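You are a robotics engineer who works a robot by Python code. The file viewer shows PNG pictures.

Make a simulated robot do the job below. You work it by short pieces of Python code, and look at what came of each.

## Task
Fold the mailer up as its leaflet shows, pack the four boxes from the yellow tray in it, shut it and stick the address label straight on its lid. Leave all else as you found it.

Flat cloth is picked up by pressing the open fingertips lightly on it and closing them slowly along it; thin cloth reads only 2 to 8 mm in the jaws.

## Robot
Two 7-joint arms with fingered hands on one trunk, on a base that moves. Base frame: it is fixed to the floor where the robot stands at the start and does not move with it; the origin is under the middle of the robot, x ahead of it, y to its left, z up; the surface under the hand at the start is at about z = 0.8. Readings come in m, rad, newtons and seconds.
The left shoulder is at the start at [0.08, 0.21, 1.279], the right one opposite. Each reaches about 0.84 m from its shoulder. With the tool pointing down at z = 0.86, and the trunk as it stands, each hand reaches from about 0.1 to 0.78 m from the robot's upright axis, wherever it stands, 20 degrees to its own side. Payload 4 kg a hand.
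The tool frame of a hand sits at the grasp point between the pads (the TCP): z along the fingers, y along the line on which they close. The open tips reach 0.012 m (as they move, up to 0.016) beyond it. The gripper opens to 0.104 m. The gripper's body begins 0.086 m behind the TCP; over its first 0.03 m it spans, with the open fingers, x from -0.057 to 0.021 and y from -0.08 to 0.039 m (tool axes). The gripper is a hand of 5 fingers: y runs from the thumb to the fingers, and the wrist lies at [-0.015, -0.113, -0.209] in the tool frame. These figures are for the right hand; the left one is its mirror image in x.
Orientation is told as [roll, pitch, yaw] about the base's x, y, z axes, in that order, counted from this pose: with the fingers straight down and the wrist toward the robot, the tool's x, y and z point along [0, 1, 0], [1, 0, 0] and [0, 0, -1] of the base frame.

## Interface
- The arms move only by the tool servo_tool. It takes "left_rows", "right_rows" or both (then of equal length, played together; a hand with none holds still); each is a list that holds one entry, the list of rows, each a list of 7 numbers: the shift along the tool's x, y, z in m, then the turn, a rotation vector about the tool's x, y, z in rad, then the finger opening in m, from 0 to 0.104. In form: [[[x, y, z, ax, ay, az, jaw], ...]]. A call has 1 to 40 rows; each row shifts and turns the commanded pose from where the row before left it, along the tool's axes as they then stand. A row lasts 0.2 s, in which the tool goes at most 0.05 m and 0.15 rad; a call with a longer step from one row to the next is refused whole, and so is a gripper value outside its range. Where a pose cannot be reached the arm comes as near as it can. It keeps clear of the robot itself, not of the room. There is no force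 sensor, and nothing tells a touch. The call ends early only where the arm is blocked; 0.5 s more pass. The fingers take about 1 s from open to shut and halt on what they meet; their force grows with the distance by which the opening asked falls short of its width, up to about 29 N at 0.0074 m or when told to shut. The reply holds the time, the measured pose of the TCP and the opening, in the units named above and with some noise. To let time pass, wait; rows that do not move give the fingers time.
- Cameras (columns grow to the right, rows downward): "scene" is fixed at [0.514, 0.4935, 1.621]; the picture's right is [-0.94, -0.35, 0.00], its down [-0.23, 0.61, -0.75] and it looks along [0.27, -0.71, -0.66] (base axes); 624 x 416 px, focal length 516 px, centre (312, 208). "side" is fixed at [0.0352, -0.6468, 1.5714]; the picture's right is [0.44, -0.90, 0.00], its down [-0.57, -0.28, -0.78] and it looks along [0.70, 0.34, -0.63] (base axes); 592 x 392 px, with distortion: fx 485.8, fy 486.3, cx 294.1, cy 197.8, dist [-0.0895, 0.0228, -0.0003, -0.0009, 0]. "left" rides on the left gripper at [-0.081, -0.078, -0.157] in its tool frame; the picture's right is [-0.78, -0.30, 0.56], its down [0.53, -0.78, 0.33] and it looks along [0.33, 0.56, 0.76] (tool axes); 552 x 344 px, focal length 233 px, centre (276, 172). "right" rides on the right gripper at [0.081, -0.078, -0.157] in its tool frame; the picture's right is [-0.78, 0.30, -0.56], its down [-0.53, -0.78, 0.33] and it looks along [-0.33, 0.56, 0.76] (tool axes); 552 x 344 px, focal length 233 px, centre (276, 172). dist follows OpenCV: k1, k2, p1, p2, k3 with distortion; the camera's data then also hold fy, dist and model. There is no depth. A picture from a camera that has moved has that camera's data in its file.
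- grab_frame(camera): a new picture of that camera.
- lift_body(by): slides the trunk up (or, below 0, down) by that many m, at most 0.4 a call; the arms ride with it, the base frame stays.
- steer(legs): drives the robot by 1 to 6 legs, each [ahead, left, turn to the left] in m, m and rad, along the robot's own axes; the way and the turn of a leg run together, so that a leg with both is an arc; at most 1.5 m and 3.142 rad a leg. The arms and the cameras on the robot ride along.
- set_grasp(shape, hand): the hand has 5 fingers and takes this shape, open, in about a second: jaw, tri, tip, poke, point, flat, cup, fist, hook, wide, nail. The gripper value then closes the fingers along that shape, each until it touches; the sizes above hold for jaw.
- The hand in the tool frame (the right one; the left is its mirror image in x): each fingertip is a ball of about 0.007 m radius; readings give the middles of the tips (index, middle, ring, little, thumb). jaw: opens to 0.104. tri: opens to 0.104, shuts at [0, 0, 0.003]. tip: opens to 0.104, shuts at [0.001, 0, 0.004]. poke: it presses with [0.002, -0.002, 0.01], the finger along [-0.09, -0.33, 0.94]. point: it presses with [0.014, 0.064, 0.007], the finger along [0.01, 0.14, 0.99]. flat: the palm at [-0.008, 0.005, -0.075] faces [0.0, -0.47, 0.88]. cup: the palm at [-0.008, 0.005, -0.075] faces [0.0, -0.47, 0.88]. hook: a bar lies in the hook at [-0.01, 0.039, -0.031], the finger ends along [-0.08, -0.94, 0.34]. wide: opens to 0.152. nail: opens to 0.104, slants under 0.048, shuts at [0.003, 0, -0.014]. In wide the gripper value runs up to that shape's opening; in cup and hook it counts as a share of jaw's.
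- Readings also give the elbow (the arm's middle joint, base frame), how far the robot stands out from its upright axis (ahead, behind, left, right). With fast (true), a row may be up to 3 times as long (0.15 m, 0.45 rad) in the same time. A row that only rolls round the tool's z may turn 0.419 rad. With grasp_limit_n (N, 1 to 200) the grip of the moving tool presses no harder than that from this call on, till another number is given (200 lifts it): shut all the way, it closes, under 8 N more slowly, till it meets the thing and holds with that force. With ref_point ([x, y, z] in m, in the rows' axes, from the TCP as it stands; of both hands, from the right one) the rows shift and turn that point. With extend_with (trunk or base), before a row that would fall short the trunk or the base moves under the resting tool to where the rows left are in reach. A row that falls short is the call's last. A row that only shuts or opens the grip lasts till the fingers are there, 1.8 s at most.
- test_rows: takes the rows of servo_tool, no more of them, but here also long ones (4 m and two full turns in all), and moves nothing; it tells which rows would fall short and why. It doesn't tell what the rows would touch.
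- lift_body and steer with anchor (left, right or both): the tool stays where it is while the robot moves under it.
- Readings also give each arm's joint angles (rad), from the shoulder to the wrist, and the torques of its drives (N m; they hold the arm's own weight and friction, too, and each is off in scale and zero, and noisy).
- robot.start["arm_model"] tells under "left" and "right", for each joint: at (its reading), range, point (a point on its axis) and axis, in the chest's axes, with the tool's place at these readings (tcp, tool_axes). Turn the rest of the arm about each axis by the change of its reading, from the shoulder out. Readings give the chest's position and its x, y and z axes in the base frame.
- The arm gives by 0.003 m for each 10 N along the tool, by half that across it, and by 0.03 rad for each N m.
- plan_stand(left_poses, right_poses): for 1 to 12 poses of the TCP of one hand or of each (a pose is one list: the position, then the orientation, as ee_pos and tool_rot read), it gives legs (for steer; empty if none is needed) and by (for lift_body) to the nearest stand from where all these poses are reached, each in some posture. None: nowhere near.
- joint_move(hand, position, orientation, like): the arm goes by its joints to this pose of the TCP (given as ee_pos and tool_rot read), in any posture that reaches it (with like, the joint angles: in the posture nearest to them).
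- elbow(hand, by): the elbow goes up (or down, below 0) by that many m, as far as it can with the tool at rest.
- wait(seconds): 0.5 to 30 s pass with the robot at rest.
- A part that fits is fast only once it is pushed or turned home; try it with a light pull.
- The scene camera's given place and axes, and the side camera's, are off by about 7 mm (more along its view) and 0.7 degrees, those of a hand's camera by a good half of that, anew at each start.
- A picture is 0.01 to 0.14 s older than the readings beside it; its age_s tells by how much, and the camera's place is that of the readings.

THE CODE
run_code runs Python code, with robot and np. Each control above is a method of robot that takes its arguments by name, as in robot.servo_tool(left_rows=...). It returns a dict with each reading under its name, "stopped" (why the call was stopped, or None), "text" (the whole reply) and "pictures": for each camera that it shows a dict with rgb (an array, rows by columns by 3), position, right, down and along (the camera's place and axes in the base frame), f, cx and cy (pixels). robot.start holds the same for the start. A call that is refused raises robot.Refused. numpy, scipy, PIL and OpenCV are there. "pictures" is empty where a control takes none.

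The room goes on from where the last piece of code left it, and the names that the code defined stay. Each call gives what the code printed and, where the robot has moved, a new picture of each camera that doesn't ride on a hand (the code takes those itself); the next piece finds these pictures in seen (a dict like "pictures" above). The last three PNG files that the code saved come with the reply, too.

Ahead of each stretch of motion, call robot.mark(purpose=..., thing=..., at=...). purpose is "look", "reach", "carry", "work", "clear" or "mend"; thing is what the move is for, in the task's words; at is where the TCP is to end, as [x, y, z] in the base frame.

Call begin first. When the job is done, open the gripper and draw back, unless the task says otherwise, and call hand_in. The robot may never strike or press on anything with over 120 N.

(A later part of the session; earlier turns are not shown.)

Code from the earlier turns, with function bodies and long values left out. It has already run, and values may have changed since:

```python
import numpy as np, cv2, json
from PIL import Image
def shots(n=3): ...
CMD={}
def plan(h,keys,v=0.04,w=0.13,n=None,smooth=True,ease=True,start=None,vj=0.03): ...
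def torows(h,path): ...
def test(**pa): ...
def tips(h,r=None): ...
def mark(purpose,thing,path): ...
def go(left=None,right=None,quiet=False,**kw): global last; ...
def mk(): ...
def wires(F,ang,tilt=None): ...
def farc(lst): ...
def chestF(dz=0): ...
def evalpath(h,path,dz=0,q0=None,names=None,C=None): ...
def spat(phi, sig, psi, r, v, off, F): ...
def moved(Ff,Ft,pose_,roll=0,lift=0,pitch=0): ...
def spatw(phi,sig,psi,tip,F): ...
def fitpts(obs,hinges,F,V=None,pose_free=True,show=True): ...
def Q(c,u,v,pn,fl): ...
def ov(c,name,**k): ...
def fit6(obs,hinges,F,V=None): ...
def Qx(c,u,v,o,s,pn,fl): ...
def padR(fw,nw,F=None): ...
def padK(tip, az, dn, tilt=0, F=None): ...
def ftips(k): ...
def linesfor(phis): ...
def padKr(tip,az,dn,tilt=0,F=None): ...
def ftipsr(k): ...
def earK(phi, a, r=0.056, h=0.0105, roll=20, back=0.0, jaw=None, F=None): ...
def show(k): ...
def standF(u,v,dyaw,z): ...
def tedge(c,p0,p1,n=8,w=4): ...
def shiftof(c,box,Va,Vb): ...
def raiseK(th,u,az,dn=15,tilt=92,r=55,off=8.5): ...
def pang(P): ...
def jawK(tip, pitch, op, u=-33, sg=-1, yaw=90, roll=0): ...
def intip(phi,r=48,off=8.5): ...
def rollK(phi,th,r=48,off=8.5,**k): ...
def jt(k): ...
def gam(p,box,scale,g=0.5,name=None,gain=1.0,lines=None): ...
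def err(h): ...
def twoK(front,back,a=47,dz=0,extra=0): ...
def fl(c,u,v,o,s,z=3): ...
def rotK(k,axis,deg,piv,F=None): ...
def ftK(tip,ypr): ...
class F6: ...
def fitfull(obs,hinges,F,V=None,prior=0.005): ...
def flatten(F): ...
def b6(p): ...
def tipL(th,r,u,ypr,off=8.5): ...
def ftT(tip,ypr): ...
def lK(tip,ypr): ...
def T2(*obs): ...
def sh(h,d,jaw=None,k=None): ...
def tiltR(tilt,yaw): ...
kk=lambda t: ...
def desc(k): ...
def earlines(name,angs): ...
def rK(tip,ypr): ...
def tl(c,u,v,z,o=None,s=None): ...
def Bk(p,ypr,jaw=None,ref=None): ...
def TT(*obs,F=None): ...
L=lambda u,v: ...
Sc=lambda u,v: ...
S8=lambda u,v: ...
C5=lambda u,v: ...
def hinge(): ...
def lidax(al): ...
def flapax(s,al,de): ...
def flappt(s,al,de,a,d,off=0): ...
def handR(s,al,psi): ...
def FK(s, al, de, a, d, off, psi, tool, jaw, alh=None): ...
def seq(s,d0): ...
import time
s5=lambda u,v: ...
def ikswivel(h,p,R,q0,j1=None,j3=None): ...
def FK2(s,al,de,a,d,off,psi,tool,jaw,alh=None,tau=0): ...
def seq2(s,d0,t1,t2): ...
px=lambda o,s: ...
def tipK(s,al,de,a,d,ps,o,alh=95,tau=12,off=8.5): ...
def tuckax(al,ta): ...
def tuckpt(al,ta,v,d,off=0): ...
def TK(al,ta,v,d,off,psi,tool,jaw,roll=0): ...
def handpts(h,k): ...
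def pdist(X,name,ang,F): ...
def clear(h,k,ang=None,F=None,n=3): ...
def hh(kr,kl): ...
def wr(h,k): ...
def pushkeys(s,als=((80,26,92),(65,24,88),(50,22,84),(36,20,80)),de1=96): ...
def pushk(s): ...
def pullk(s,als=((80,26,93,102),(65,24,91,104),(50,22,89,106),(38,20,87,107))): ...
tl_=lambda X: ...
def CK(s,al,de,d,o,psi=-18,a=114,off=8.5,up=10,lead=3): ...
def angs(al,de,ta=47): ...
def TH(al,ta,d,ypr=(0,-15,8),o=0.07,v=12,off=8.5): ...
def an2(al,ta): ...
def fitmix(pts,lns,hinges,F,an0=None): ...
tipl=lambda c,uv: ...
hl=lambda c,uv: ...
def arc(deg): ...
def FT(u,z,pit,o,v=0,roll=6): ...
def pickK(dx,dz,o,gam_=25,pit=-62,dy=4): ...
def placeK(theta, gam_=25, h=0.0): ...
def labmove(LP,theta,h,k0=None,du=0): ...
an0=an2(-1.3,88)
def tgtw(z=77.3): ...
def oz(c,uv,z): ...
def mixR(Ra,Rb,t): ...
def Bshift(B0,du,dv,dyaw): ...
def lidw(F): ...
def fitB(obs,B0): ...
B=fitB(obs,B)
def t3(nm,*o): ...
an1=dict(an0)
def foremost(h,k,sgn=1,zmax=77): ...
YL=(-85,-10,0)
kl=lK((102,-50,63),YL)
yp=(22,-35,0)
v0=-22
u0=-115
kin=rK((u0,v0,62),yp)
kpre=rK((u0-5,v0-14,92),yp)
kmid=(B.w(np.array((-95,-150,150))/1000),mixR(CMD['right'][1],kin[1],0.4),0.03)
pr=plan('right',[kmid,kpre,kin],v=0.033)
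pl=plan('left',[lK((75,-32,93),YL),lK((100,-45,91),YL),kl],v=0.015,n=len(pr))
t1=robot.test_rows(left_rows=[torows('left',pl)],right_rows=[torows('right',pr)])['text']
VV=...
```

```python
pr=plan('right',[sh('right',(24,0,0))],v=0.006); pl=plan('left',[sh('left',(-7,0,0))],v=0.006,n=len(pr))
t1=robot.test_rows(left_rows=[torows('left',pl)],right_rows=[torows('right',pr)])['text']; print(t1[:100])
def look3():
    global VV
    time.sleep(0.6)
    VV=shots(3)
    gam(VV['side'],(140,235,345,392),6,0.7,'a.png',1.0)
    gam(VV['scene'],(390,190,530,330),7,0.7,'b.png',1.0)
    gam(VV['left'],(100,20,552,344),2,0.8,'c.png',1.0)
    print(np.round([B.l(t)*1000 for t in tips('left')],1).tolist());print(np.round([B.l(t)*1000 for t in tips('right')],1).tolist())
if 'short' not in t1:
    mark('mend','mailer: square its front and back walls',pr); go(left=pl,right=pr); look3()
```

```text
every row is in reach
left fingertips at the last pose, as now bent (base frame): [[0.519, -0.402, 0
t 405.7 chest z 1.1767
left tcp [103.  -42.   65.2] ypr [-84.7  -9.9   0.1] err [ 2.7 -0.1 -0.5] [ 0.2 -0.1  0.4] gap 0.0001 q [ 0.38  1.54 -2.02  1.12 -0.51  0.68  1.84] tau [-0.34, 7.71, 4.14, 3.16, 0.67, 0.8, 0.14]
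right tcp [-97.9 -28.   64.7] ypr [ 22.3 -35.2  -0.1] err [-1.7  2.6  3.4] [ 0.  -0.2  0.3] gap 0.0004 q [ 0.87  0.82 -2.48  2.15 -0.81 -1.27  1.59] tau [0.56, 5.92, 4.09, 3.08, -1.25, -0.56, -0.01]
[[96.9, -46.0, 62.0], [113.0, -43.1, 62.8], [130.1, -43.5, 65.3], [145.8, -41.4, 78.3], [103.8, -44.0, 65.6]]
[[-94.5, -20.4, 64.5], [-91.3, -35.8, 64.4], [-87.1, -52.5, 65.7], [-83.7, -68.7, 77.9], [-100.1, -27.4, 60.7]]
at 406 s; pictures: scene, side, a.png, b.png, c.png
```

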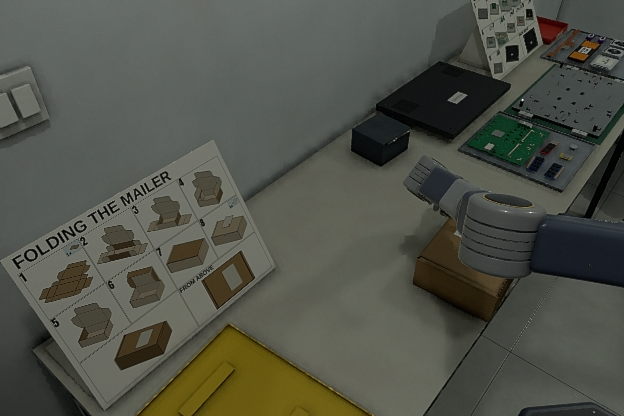

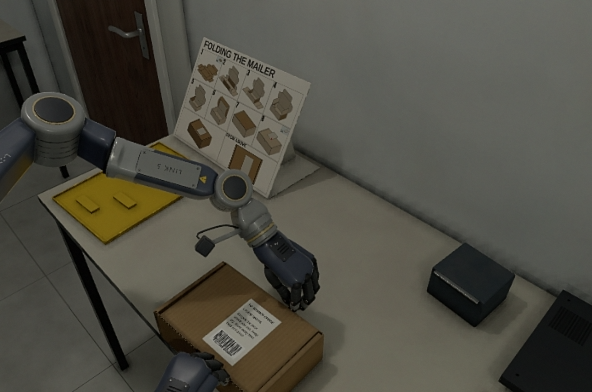

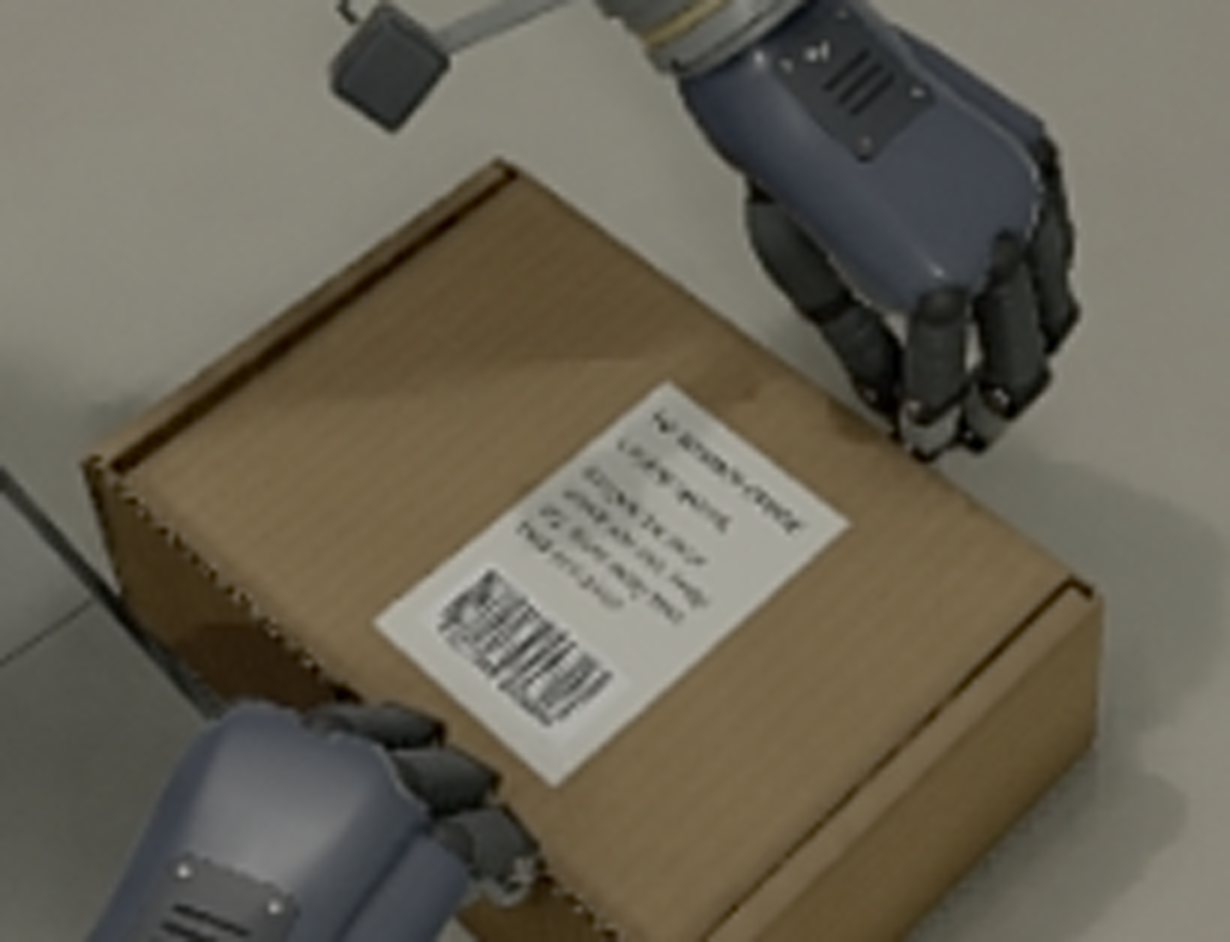

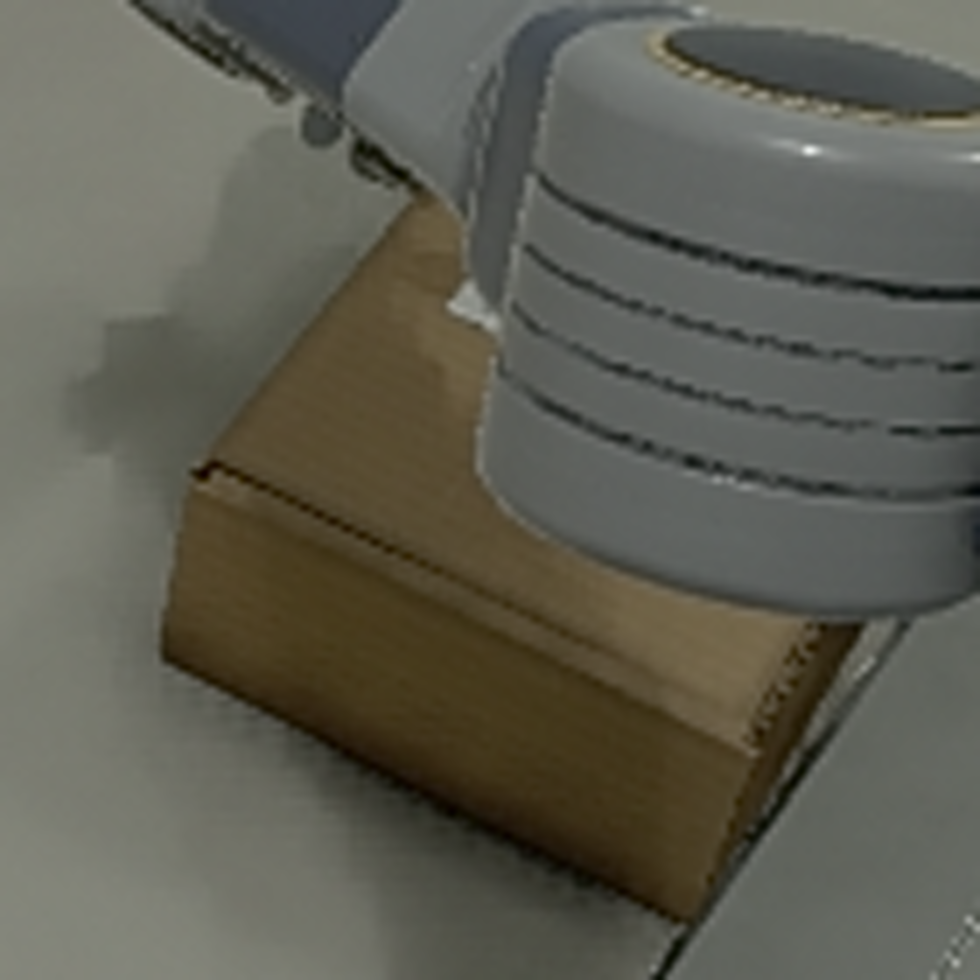

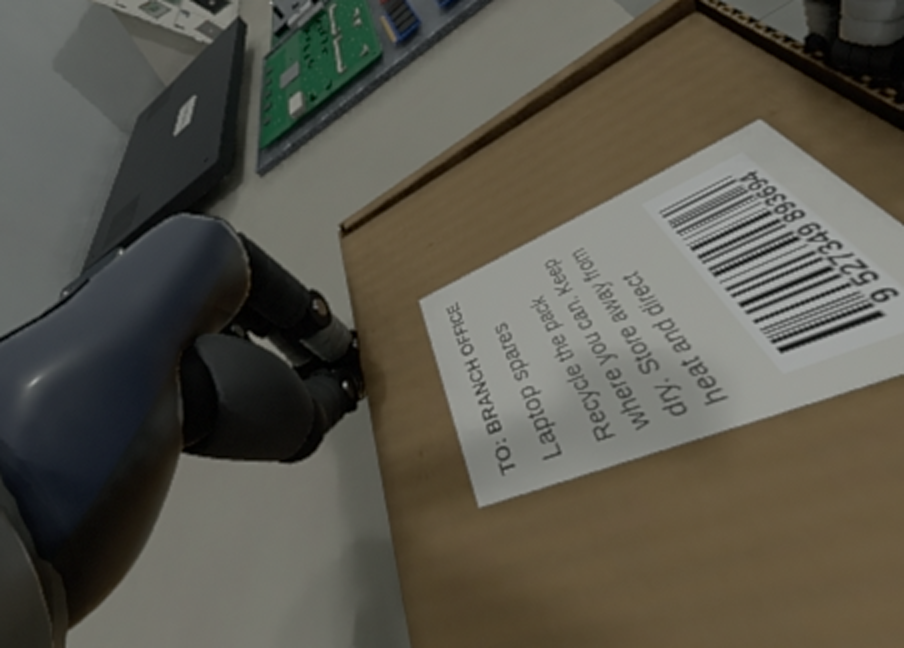

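```python
pr=plan('right',[sh('right',(47,0,-1))],v=0.012); pl=plan('left',[sh('left',(43,0,0))],v=0.012,n=len(pr))
t1=robot.test_rows(left_rows=[torows('left',pl)],right_rows=[torows('right',pr)])['text']; print(len(pr),len(pl),t1[:100])
if 'short' not in t1:
    mark('mend','mailer: slide it back from the table edge',pr); go(left=pl,right=pr); look3()
```

```text
5 5 every row is in reach
left fingertips at the last pose, as now bent (base frame): [[0.56, -0.415, 0.
t 407.0 chest z 1.1767
left tcp [146.8 -39.7  66.3] ypr [-84.4  -9.8   0.1] err [3.5 2.3 0.6] [ 0.2 -0.1  0.6] gap 0.0001 q [ 0.29  1.49 -1.98  0.86 -0.49  0.83  1.78] tau [-1.15, 7.99, 3.26, 2.46, 0.73, 1.43, 0.06]
right tcp [-51.7 -28.7  63.6] ypr [ 22.4 -35.4  -0.2] err [-2.5  1.9  3.3] [ 0.  -0.4  0.3] gap 0.0004 q [ 0.85  0.86 -2.31  2.08 -0.7  -1.14  1.57] tau [1.1, 6.8, 4.88, 0.75, -0.8, -0.77, 0.03]
[[140.7, -43.7, 63.1], [156.8, -40.7, 63.9], [173.9, -41.1, 66.4], [189.5, -38.9, 79.4], [147.6, -41.7, 66.7]]
[[-48.3, -21.1, 63.4], [-45.4, -36.7, 62.7], [-40.9, -53.2, 64.6], [-37.5, -69.4, 76.9], [-53.9, -28.1, 59.6]]
at 407 s; pictures: scene, side, a.png, b.png, c.png
```

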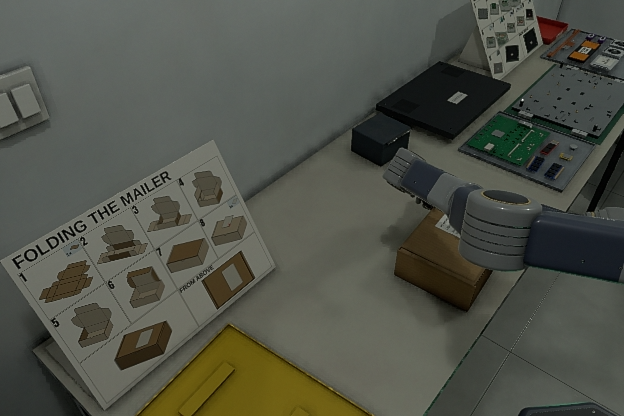

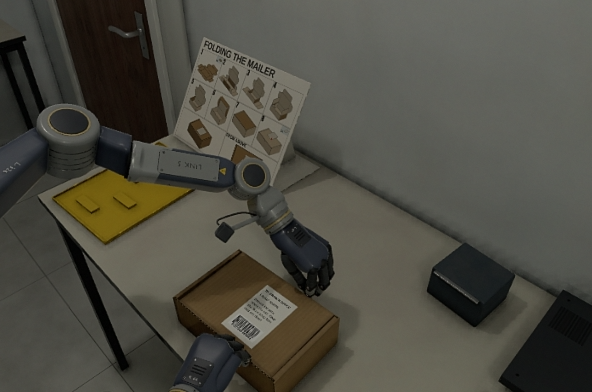

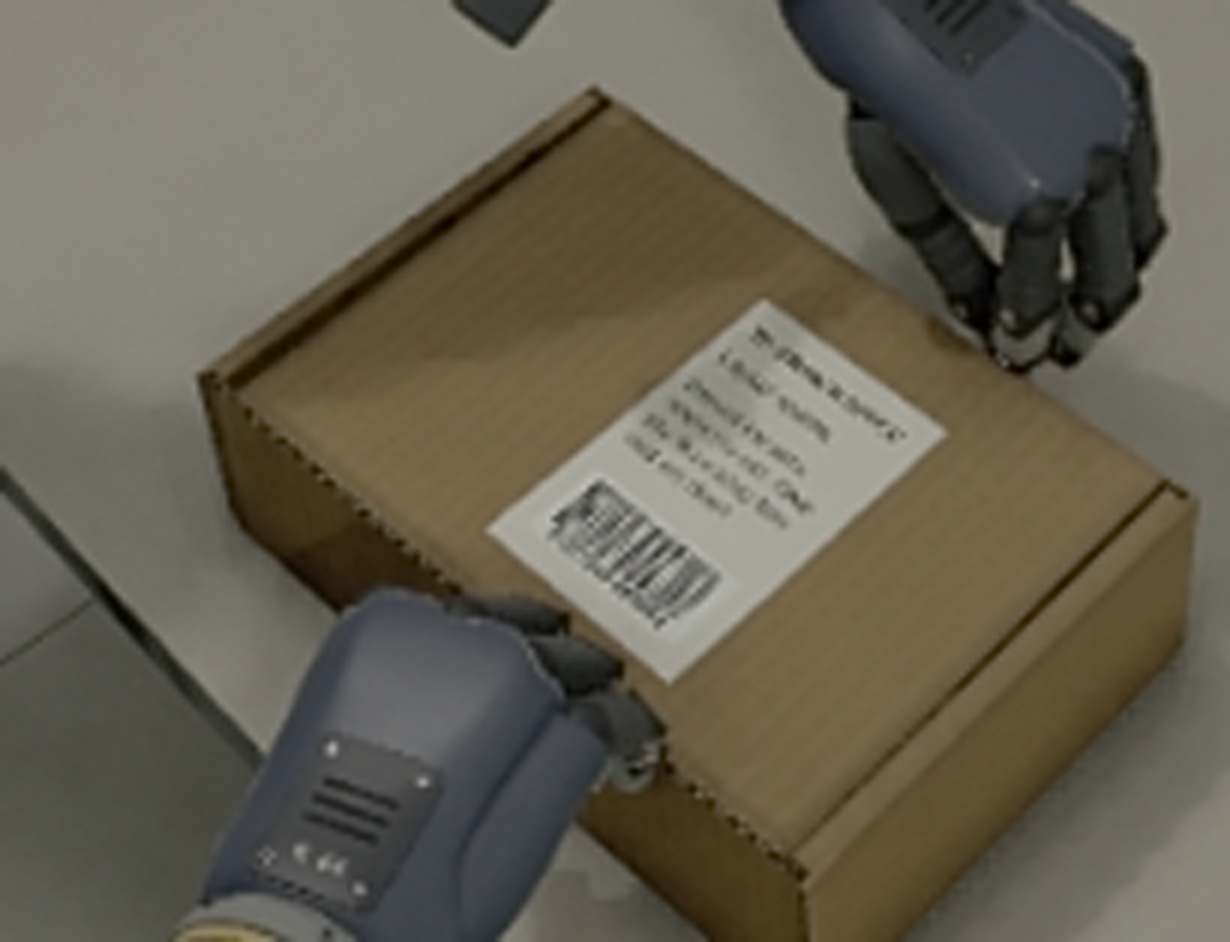

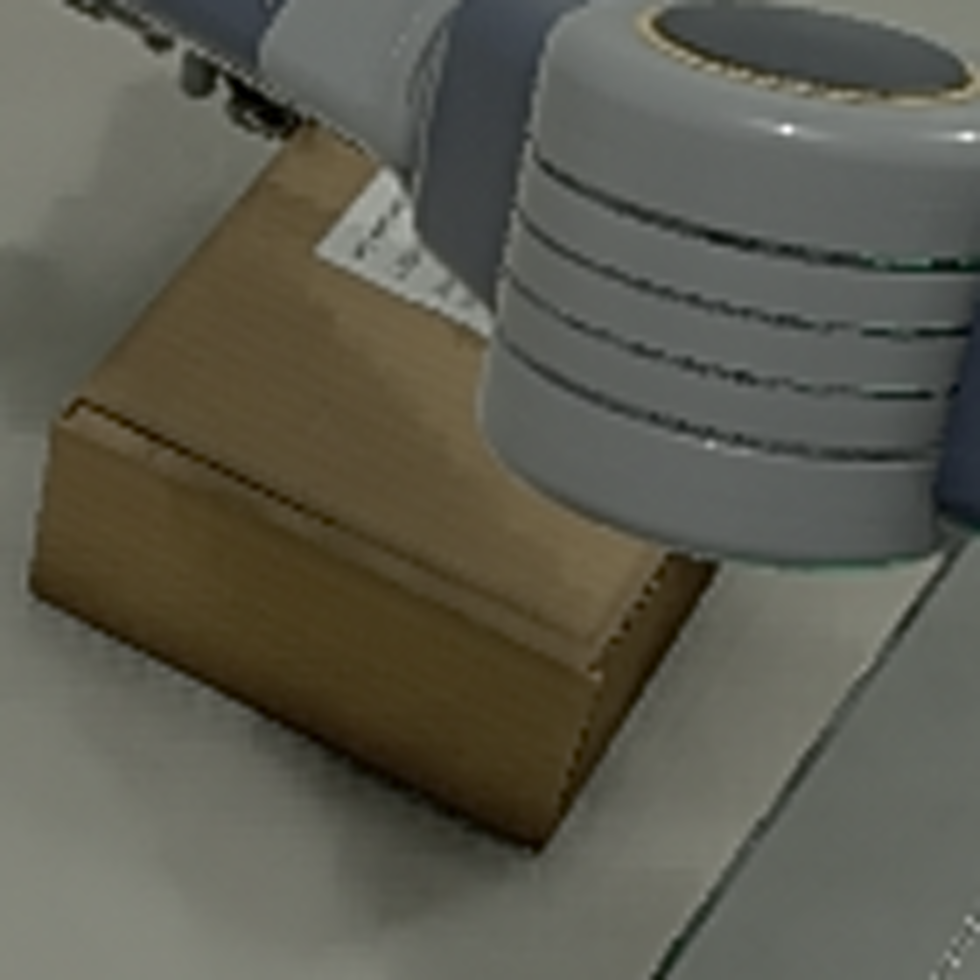

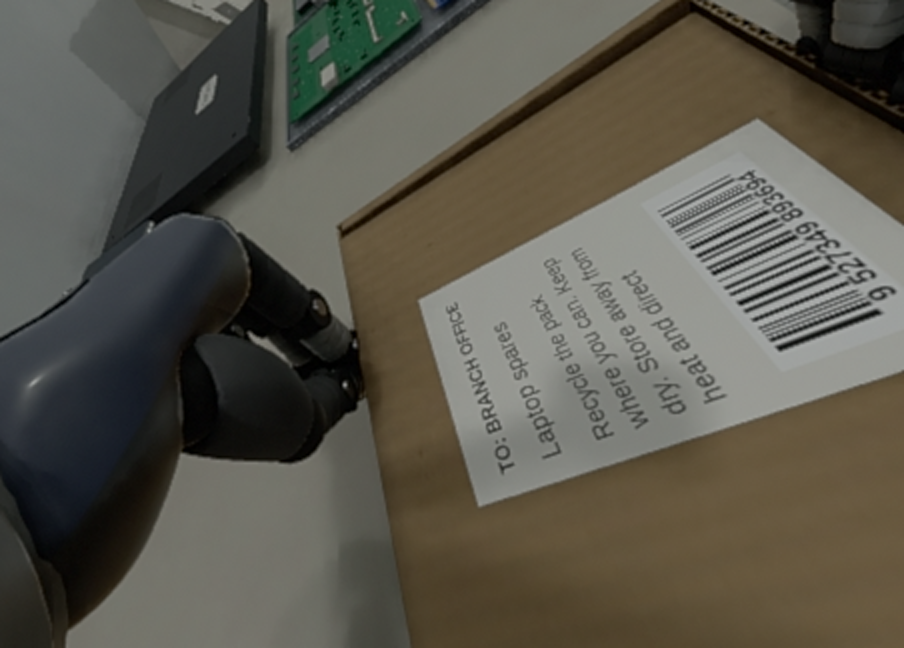

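```python
S=px((140,235),6); C=px((390,190),7)
obs=[('scene',C(540,853),(-82.3,123.7,0)),('scene',C(28,590),(80.6,123.7,0)),('scene',C(55,420),(80.6,127.2,77)),('side',S(1200,503),(81.7,-127.3,77)),('side',S(1186,640),(83,-126.9,0)),('side',S(240,530),(-82.3,123.7,0)),('side',S(808,885),(-82,-127,77))]
B_2=B; B=fitB(obs,B)
for nm,uv,z in [('far L',S(764,298),77.6),('far R',S(947,432),77.3),('front L',S(486,529),74.8),('front R',S(670,684),74.5),('lid bR',S(1170,481),77.5)]: print(nm,oz('side',uv,z))
print(np.round([B.l(t)*1000 for t in tips('right')],1).tolist())
du=3
def zc(u): return 82.4-(42-u)*0.027
def stroke(v):
    return [lK((42+du,v,zc(42)),YL),lK((-55+du,v,zc(-55)),YL)]
app=plan('left',[sh('left',(8,0,3)),sh('left',(6,6,32)),lK((52+du,-20,96),YL),stroke(-19)[0]],v=0.018)
st=plan('left',[stroke(-19)[1]],v=0.018,start=app[-1])
pl=app+st
print(len(app),len(st),[clear('left',k,an0)[0][0] for k in pl],min(hh(CMD['right']+(0.0,),k) for k in pl),hh(CMD['right']+(0.0,),stroke(-49)[1]),hh(CMD['right']+(0.0,),stroke(11)[1])); test(left=pl)
```

```text
shift [50.3  2.1] 1.25 res [[-0.6, 0.9], [1.5, -0.2], [-0.1, -0.5], [-1.2, -1.7], [2.3, 1.4], [-1.5, 0.8], [-0.4, -0.7]]
far L [51.9 18.7 77.6]
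far R [ 51.  -57.4  77.3]
front L [-62.1  19.5  74.8]
front R [-62.7 -56.7  74.5]
lid bR [  80.5 -117.8   77.5]
[[-99.2, -21.0, 63.4], [-96.6, -36.7, 62.7], [-92.4, -53.3, 64.6], [-89.4, -69.6, 76.9], [-104.9, -27.9, 59.6]]
7 7 [7, 9, 13, 9, 9, 2, -4, -4, -4, -4, -4, -4, -4, -4] (18, 'rng', 'idx') (11, 'lit', 'idx') (27, 'idx', 'idx')
left 14 every row is in reach
at 407 s; pictures: scene, side
```

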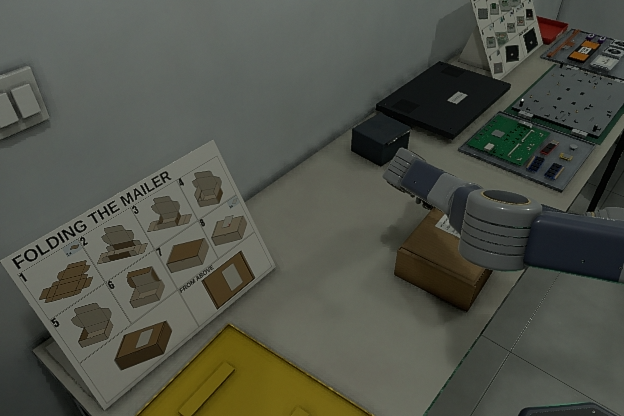

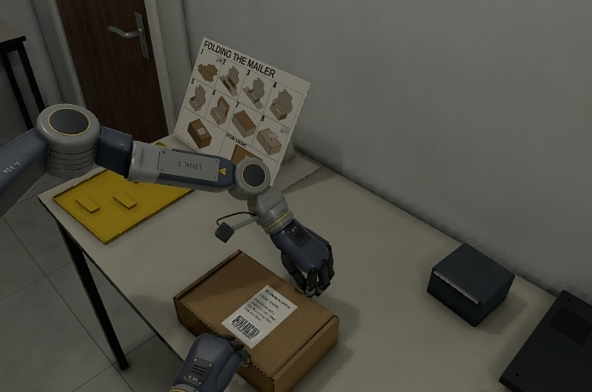

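```python
pl=app+[app[-1]]+st
mark('work','address label: smooth it onto the lid',pl); go(left=pl)
time.sleep(0.6)
VV=shots(3)
gam(VV['side'],(140,235,345,392),6,0.7,'a.png',1.0,lines=lidw(B))
gam(VV['scene'],(380,190,520,330),7,0.7,'b.png',1.0,lines=lidw(B))
gam(VV['left'],(100,20,552,344),2,0.8,'c.png',1.0)
print(np.round([B.l(t)*1000 for t in tips('left')],1).tolist());print(np.round([B.l(t)*1000 for t in tips('right')],1).tolist())
```

```text
t 410.3 chest z 1.1777
left tcp [-46.6 -12.5  85.4] ypr [-84.7 -10.    0.2] err [ 0.1 -1.6  2.9] [ 0.  -0.2  0.3] gap 0.0001 q [ 0.62  1.7  -2.1   1.64 -0.55  0.42  1.94] tau [0.01, 6.09, 2.78, 1.28, 0.09, 0.32, 0.08]
right tcp [-101.1  -28.9   62. ] ypr [ 20.9 -35.2   0. ] err [-0.9  1.5  1.7] [ 0.1 -0.2  0.2] gap 0.0004 q [ 0.85  0.86 -2.31  2.07 -0.69 -1.13  1.57] tau [-0.03, 6.51, 4.44, 3.17, -1.06, -0.16, 0.01]
[[-52.8, -16.5, 82.2], [-36.7, -13.7, 83.0], [-19.5, -14.1, 85.6], [-3.9, -12.0, 98.5], [-45.8, -14.5, 85.8]]
[[-97.6, -21.3, 61.8], [-95.1, -37.1, 61.1], [-91.5, -53.9, 63.6], [-87.9, -70.0, 75.2], [-103.3, -28.3, 58.0]]
at 410 s; pictures: scene, side, a.png, b.png, c.png
```

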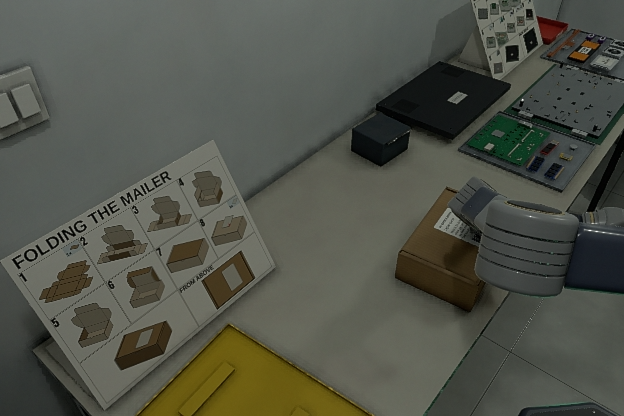

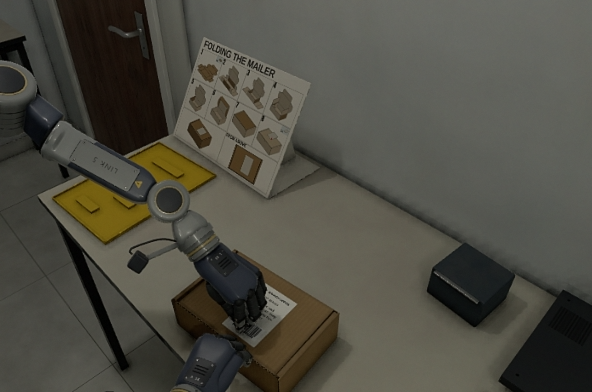

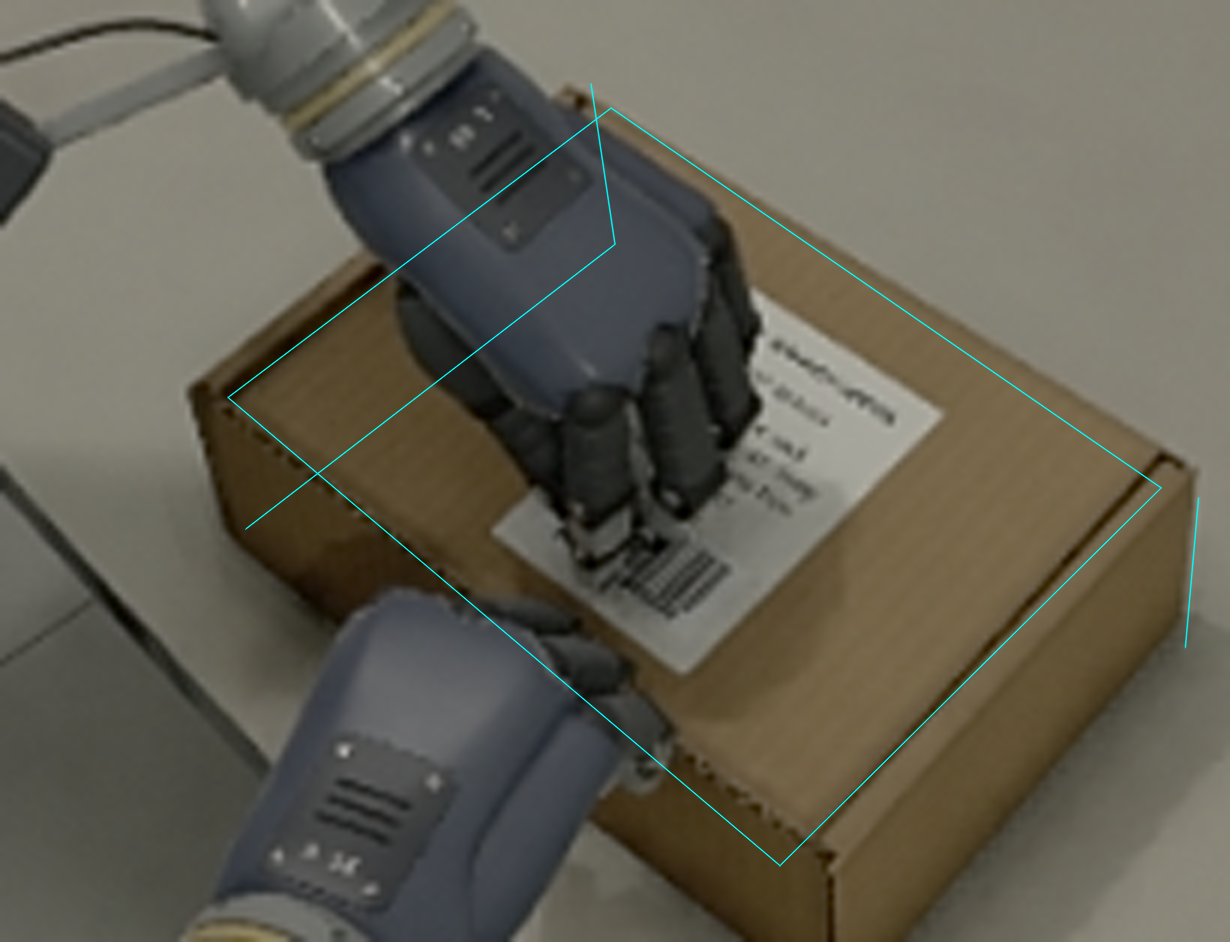

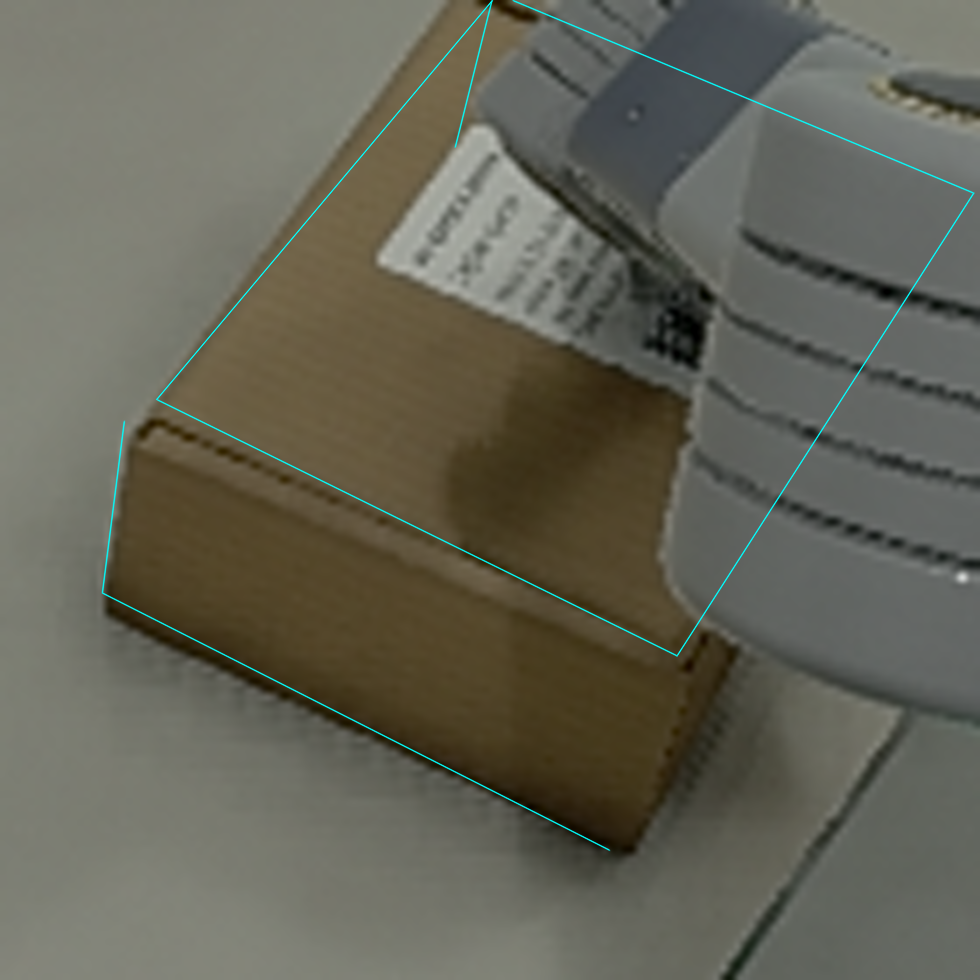

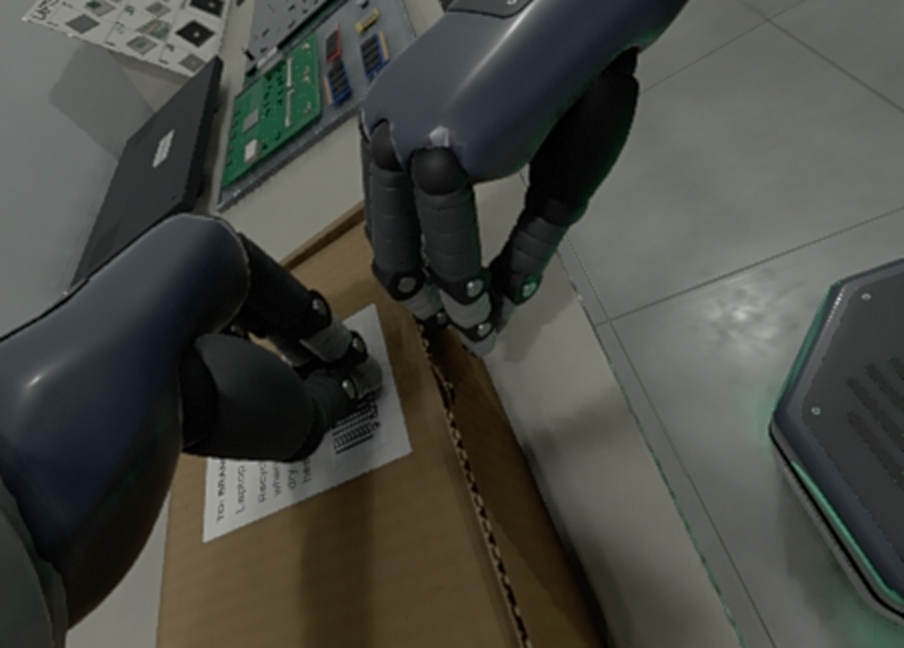

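```python
S=px((140,235),6); C=px((380,190),7)
obs=[('scene',C(631,853),(-82.3,123.7,0)),('scene',C(105,610),(80.6,123.7,0)),('scene',C(128,440),(80.6,127.2,77)),('side',S(1197,476),(81.7,-127.3,77)),('side',S(1184,612),(83,-126.9,0)),('side',S(228,530),(-82.3,123.7,0)),('side',S(835,868),(-82,-127,77))]
B=fitB(obs,B)
for nm,uv,z in [('far R',S(945,413),77.3),('front L',S(490,532),74.8),('front R',S(682,674),74.5),('lid bR',S(1163,452),77.5)]: print(nm,oz('side',uv,z))
print(desc(CMD['left']+(0.0,)))
du=0
pl=[]; s=None
for v in (-50,9):
    k0=s or (CMD['left']+(0.0,))
    a=plan('left',[sh('left',(8,0,13),k=k0),lK((36,v,93),YL),stroke(v)[0]],v=0.028,start=k0)
    b=plan('left',[lK((-52,v,zc(-52)),YL)],v=0.02,start=a[-1])
    pl+=a+[a[-1]]+b+[b[-1]]; s=b[-1]
print(len(pl),[clear('left',k,an0)[0][0] for k in pl],min(hh(CMD['right']+(0.0,),k) for k in pl)); test(left=pl)
```

```text
shift [1.5 2.8] 2.67 res [[-1.3, -1.4], [0.2, -0.9], [-0.2, -0.4], [-1.6, -1.8], [2.6, 1.4], [0.1, 4.9], [0.3, -1.7]]
far R [ 51.8 -57.6  77.3]
front L [-62.8  18.   74.8]
front R [-62.5 -56.8  74.5]
lid bR [  80.5 -116.5   77.5]
([-48.8, -11.4, 82.5], [-87.7, -10.0, -0.0], 0.0, [[-59.0, -19.0, 80.0], [-49.0, -4.0, 79.0]])
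28 [8, 8, 8, 7, 5, -4, -4, -4, -4, -4, -4, -4, -4, -4, 9, 8, 8, 7, 6, -4, -4, -4, -4, -4, -4, -4, -4, -4] (16, 'lit', 'idx')
left 28 every row is in reach
at 410 s; pictures: scene, side
```

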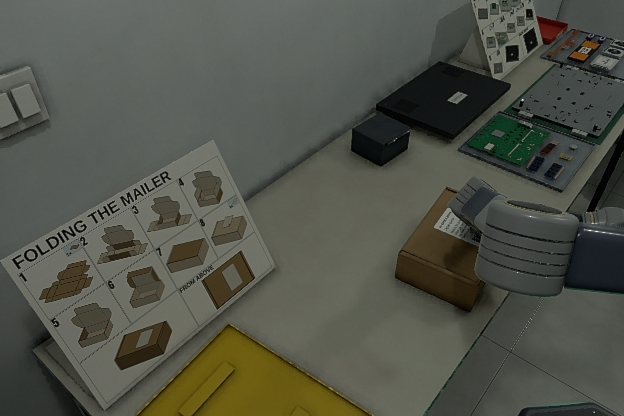

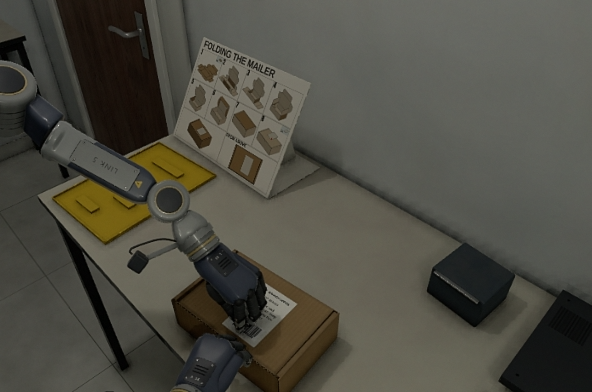

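```python
mark('work','address label: smooth it onto the lid',pl); go(left=pl)
time.sleep(0.6)
VV=shots(3)
gam(VV['side'],(140,235,345,392),6,0.7,'a.png',1.0,lines=lidw(B))
gam(VV['scene'],(380,190,520,330),7,0.7,'b.png',1.0,lines=lidw(B))
gam(VV['left'],(100,20,552,344),2,0.8,'c.png',1.0)
print(np.round([B.l(t)*1000 for t in tips('left')],1).tolist());print(np.round([B.l(t)*1000 for t in tips('right')],1).tolist())
```

```text
t 416.1 chest z 1.1819
left tcp [-44.3  16.8  83.8] ypr [-84.7 -10.1   0.1] err [ 2.4 -0.3  1.2] [-0.1 -0.1  0.3] gap 0.0001 q [ 0.71  1.69 -2.1   1.66 -0.56  0.42  1.93] tau [0.01, 5.38, 1.52, 2.19, -0.02, 0.52, 0.14]
right tcp [-102.3  -27.3   60.7] ypr [ 18.4 -35.1  -0. ] err [0.9 1.2 0.4] [ 0.  -0.1  0.3] gap 0.0004 q [ 0.85  0.85 -2.31  2.05 -0.7  -1.12  1.59] tau [-0.2, 5.88, 3.69, 4.46, -1.13, -0.14, 0.03]
[[-50.4, 12.8, 80.6], [-34.3, 15.7, 81.4], [-17.2, 15.3, 83.9], [-1.6, 17.4, 96.8], [-43.5, 14.8, 84.2]]
[[-98.4, -19.9, 60.5], [-95.2, -36.9, 59.0], [-91.9, -53.1, 61.5], [-90.8, -68.9, 73.9], [-104.5, -26.6, 56.7]]
at 416 s; pictures: scene, side, a.png, b.png, c.png
```

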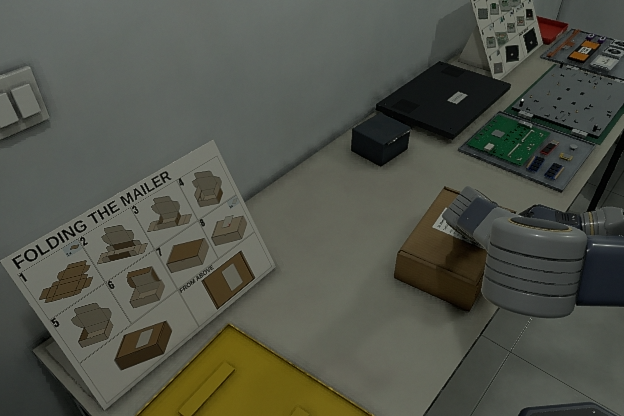

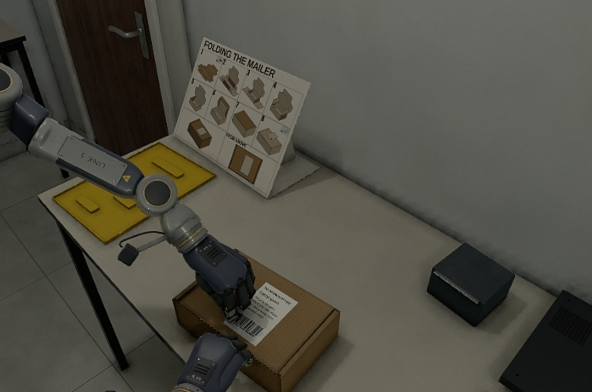

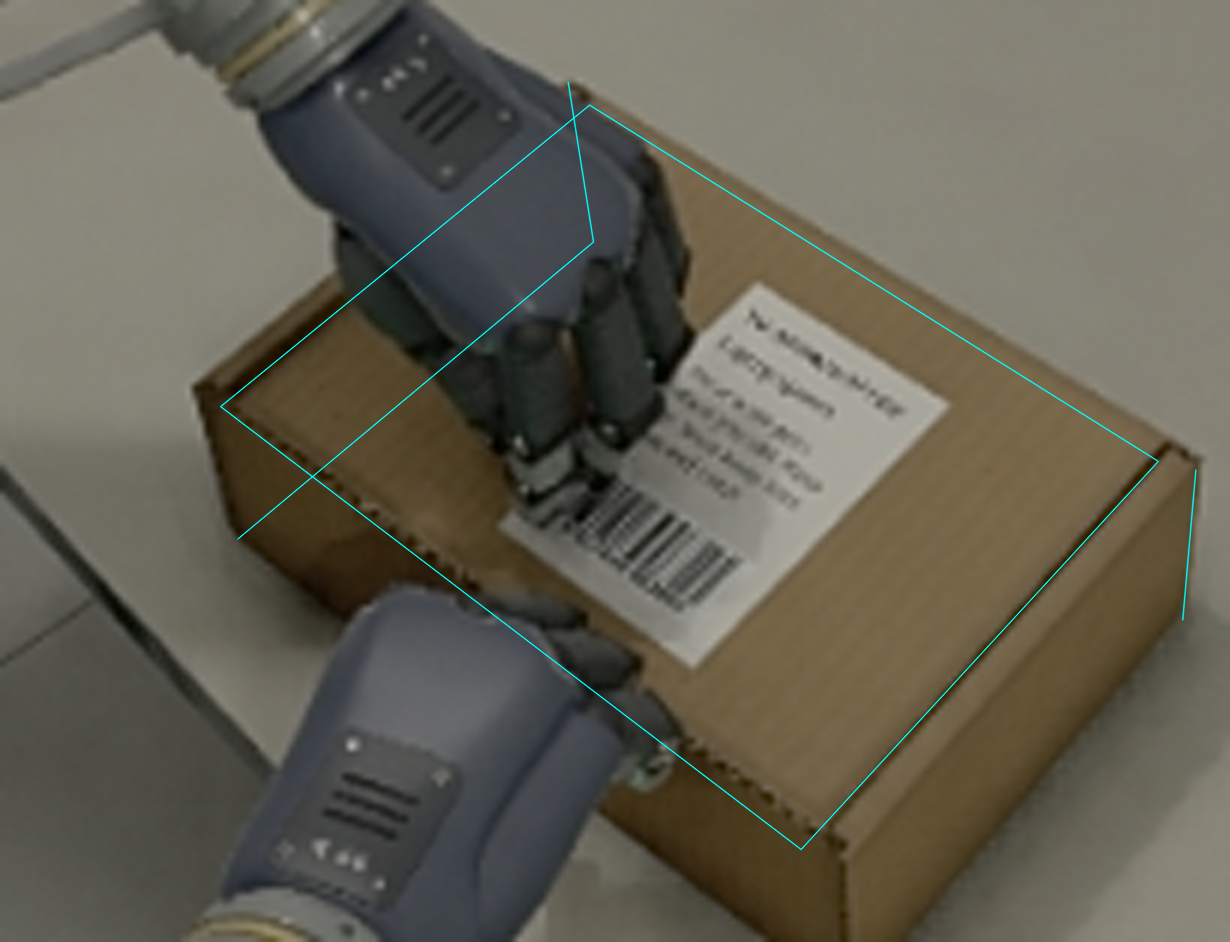

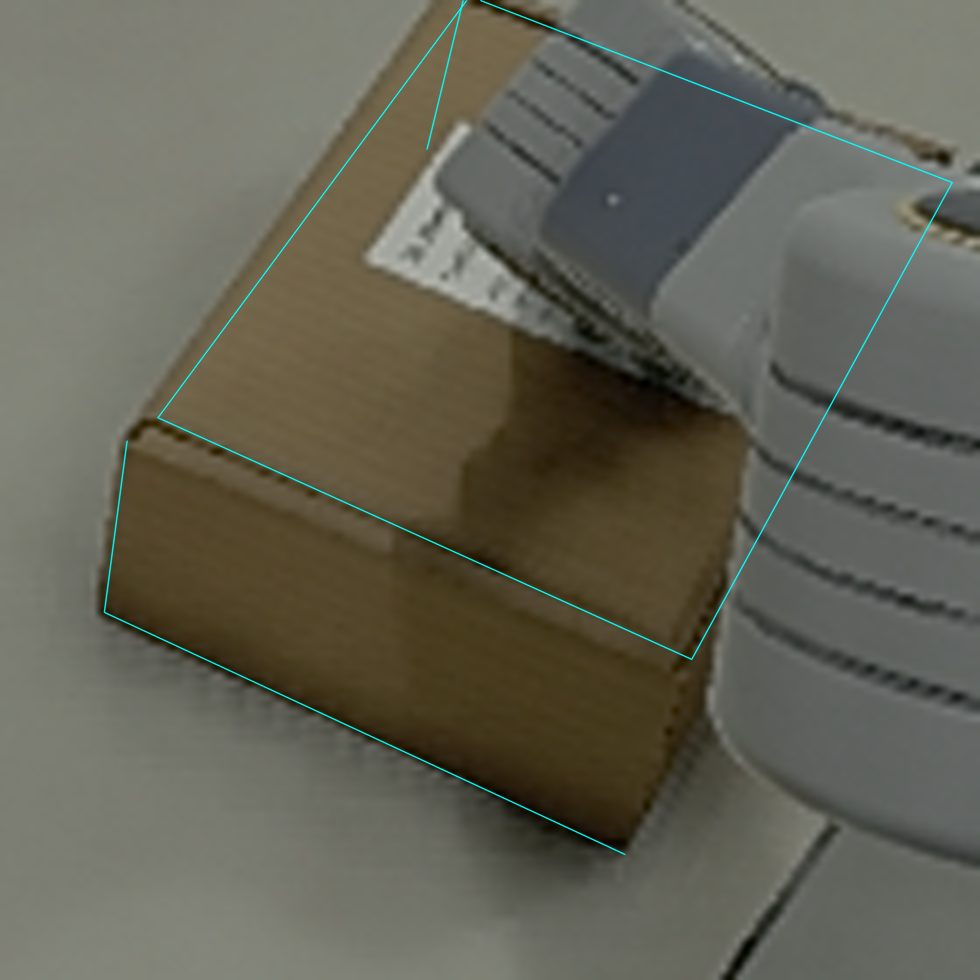

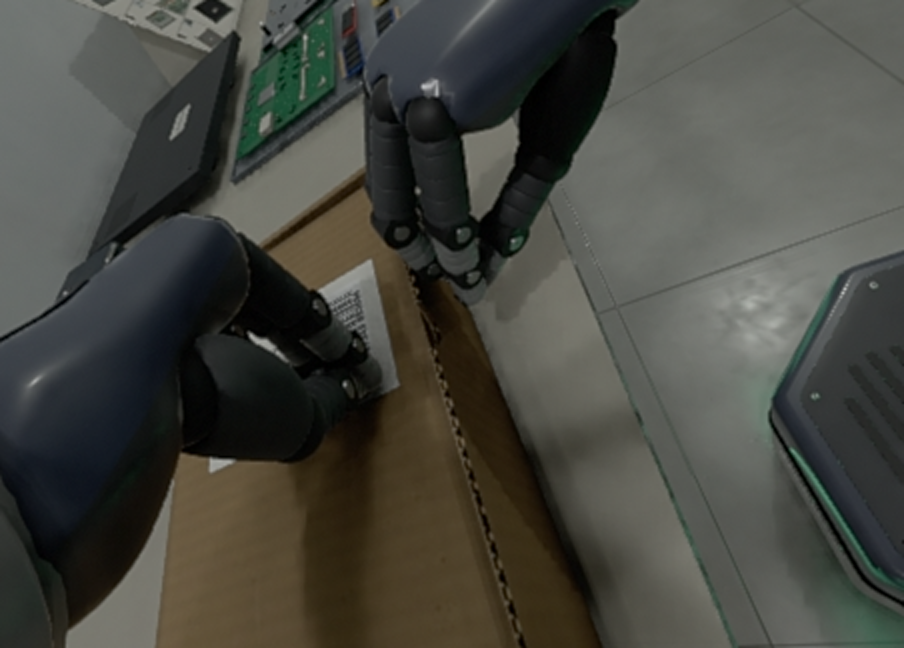

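```python
kl1=sh('left',(2,8,35),jaw=0.0); kl2=Bk((-40,170,220),(-50,-15,0),0.09)
kr1=sh('right',(-12,-3,8),jaw=0.0); kr2=sh('right',(-10,-30,65),jaw=0.005); kr3=Bk((-50,-215,210),(40,-30,0),0.09)
pr=plan('right',[kr1,kr2,kr3],v=0.035); pl=plan('left',[kl1,kl2],v=0.035,n=len(pr))
print(len(pl),len(pr),[clear('left',k,an0)[0][0] for k in pl],[clear('right',k,an0)[0][0] for k in pr],[hh(a,b)[0] for a,b in zip(pr,pl)])
t1=robot.test_rows(left_rows=[torows('left',pl)],right_rows=[torows('right',pr)])['text']; print(t1[:300])
```

```text
9 9 [13, 41, 64, 83, 95, 108, 122, 136, 142] [3, 25, 47, 63, 76, 91, 111, 136, 147] [44, 52, 70, 99, 139, 183, 229, 274, 292]
every row is in reach
left fingertips at the last pose, as now bent (base frame): [[0.49, -0.173, 1.016], [0.505, -0.164, 1.017], [0.52, -0.157, 1.02], [0.534, -0.149, 1.032], [0.496, -0.167, 1.02]]
right fingertips at the last pose, as now bent (base frame): [[0.4, -0.529, 1.009], [0.406, -0.545, 1
at 416 s; pictures: scene, side
```

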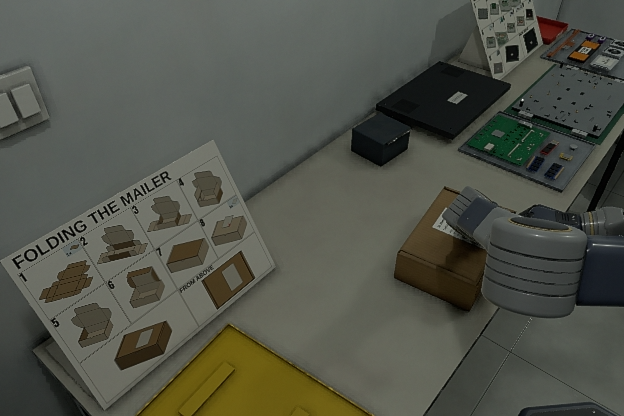

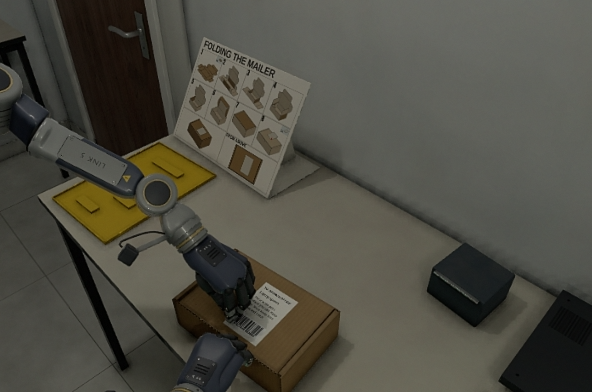

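```python
kr0=sh('right',(-9,-1,1),jaw=0.0)
pr=[kr0]+plan('right',[sh('right',(-14,-25,55),jaw=0.005),kr3],v=0.035,start=kr0); pl=plan('left',[kl1,kl2],v=0.035,n=len(pr))
t1=robot.test_rows(left_rows=[torows('left',pl)],right_rows=[torows('right',pr)])['text']; print(len(pl),len(pr),t1[:100])
if 'short' not in t1:
    mark('clear','mailer',pr); go(left=pl,right=pr)
    time.sleep(2.0)
    VV=shots(5)
    gam(VV['side'],(150,235,355,392),6,0.7,'a.png',1.0)
    gam(VV['scene'],(380,170,540,330),6,0.7,'b.png',1.0)
    Image.fromarray(np.vstack([gam(VV['left'],(0,0,552,344),2,0.8,None,1.0),gam(VV['right'],(0,0,552,344),2,0.8,None,1.0)])).save('c.png')
```

```text
10 10 every row is in reach
left fingertips at the last pose, as now bent (base frame): [[0.49, -0.173, 1.
t 419.7 chest z 1.1817
left tcp [-38.8 169.7 218.4] ypr [-50.  -14.8  -0.1] err [ 1.2 -0.3 -1.6] [0.1 0.2 0. ] gap 0.0898 q [ 1.45  1.8  -1.67  2.03 -1.06  0.51  2.7 ] tau [0.28, 5.15, 4.42, -0.75, 0.13, -1.26, -0.07]
right tcp [ -48.  -212.9  210.1] ypr [ 39.9 -30.1   0.2] err [2.  2.1 0.1] [ 0.2  0.  -0. ] gap 0.0909 q [ 1.35  1.78 -1.91  1.98 -0.03  0.21  1.58] tau [-0.11, 8.66, 5.06, 0.01, 0.11, -0.08, -0.01]
at 420 s; pictures: scene, side, a.png, b.png, c.png
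```

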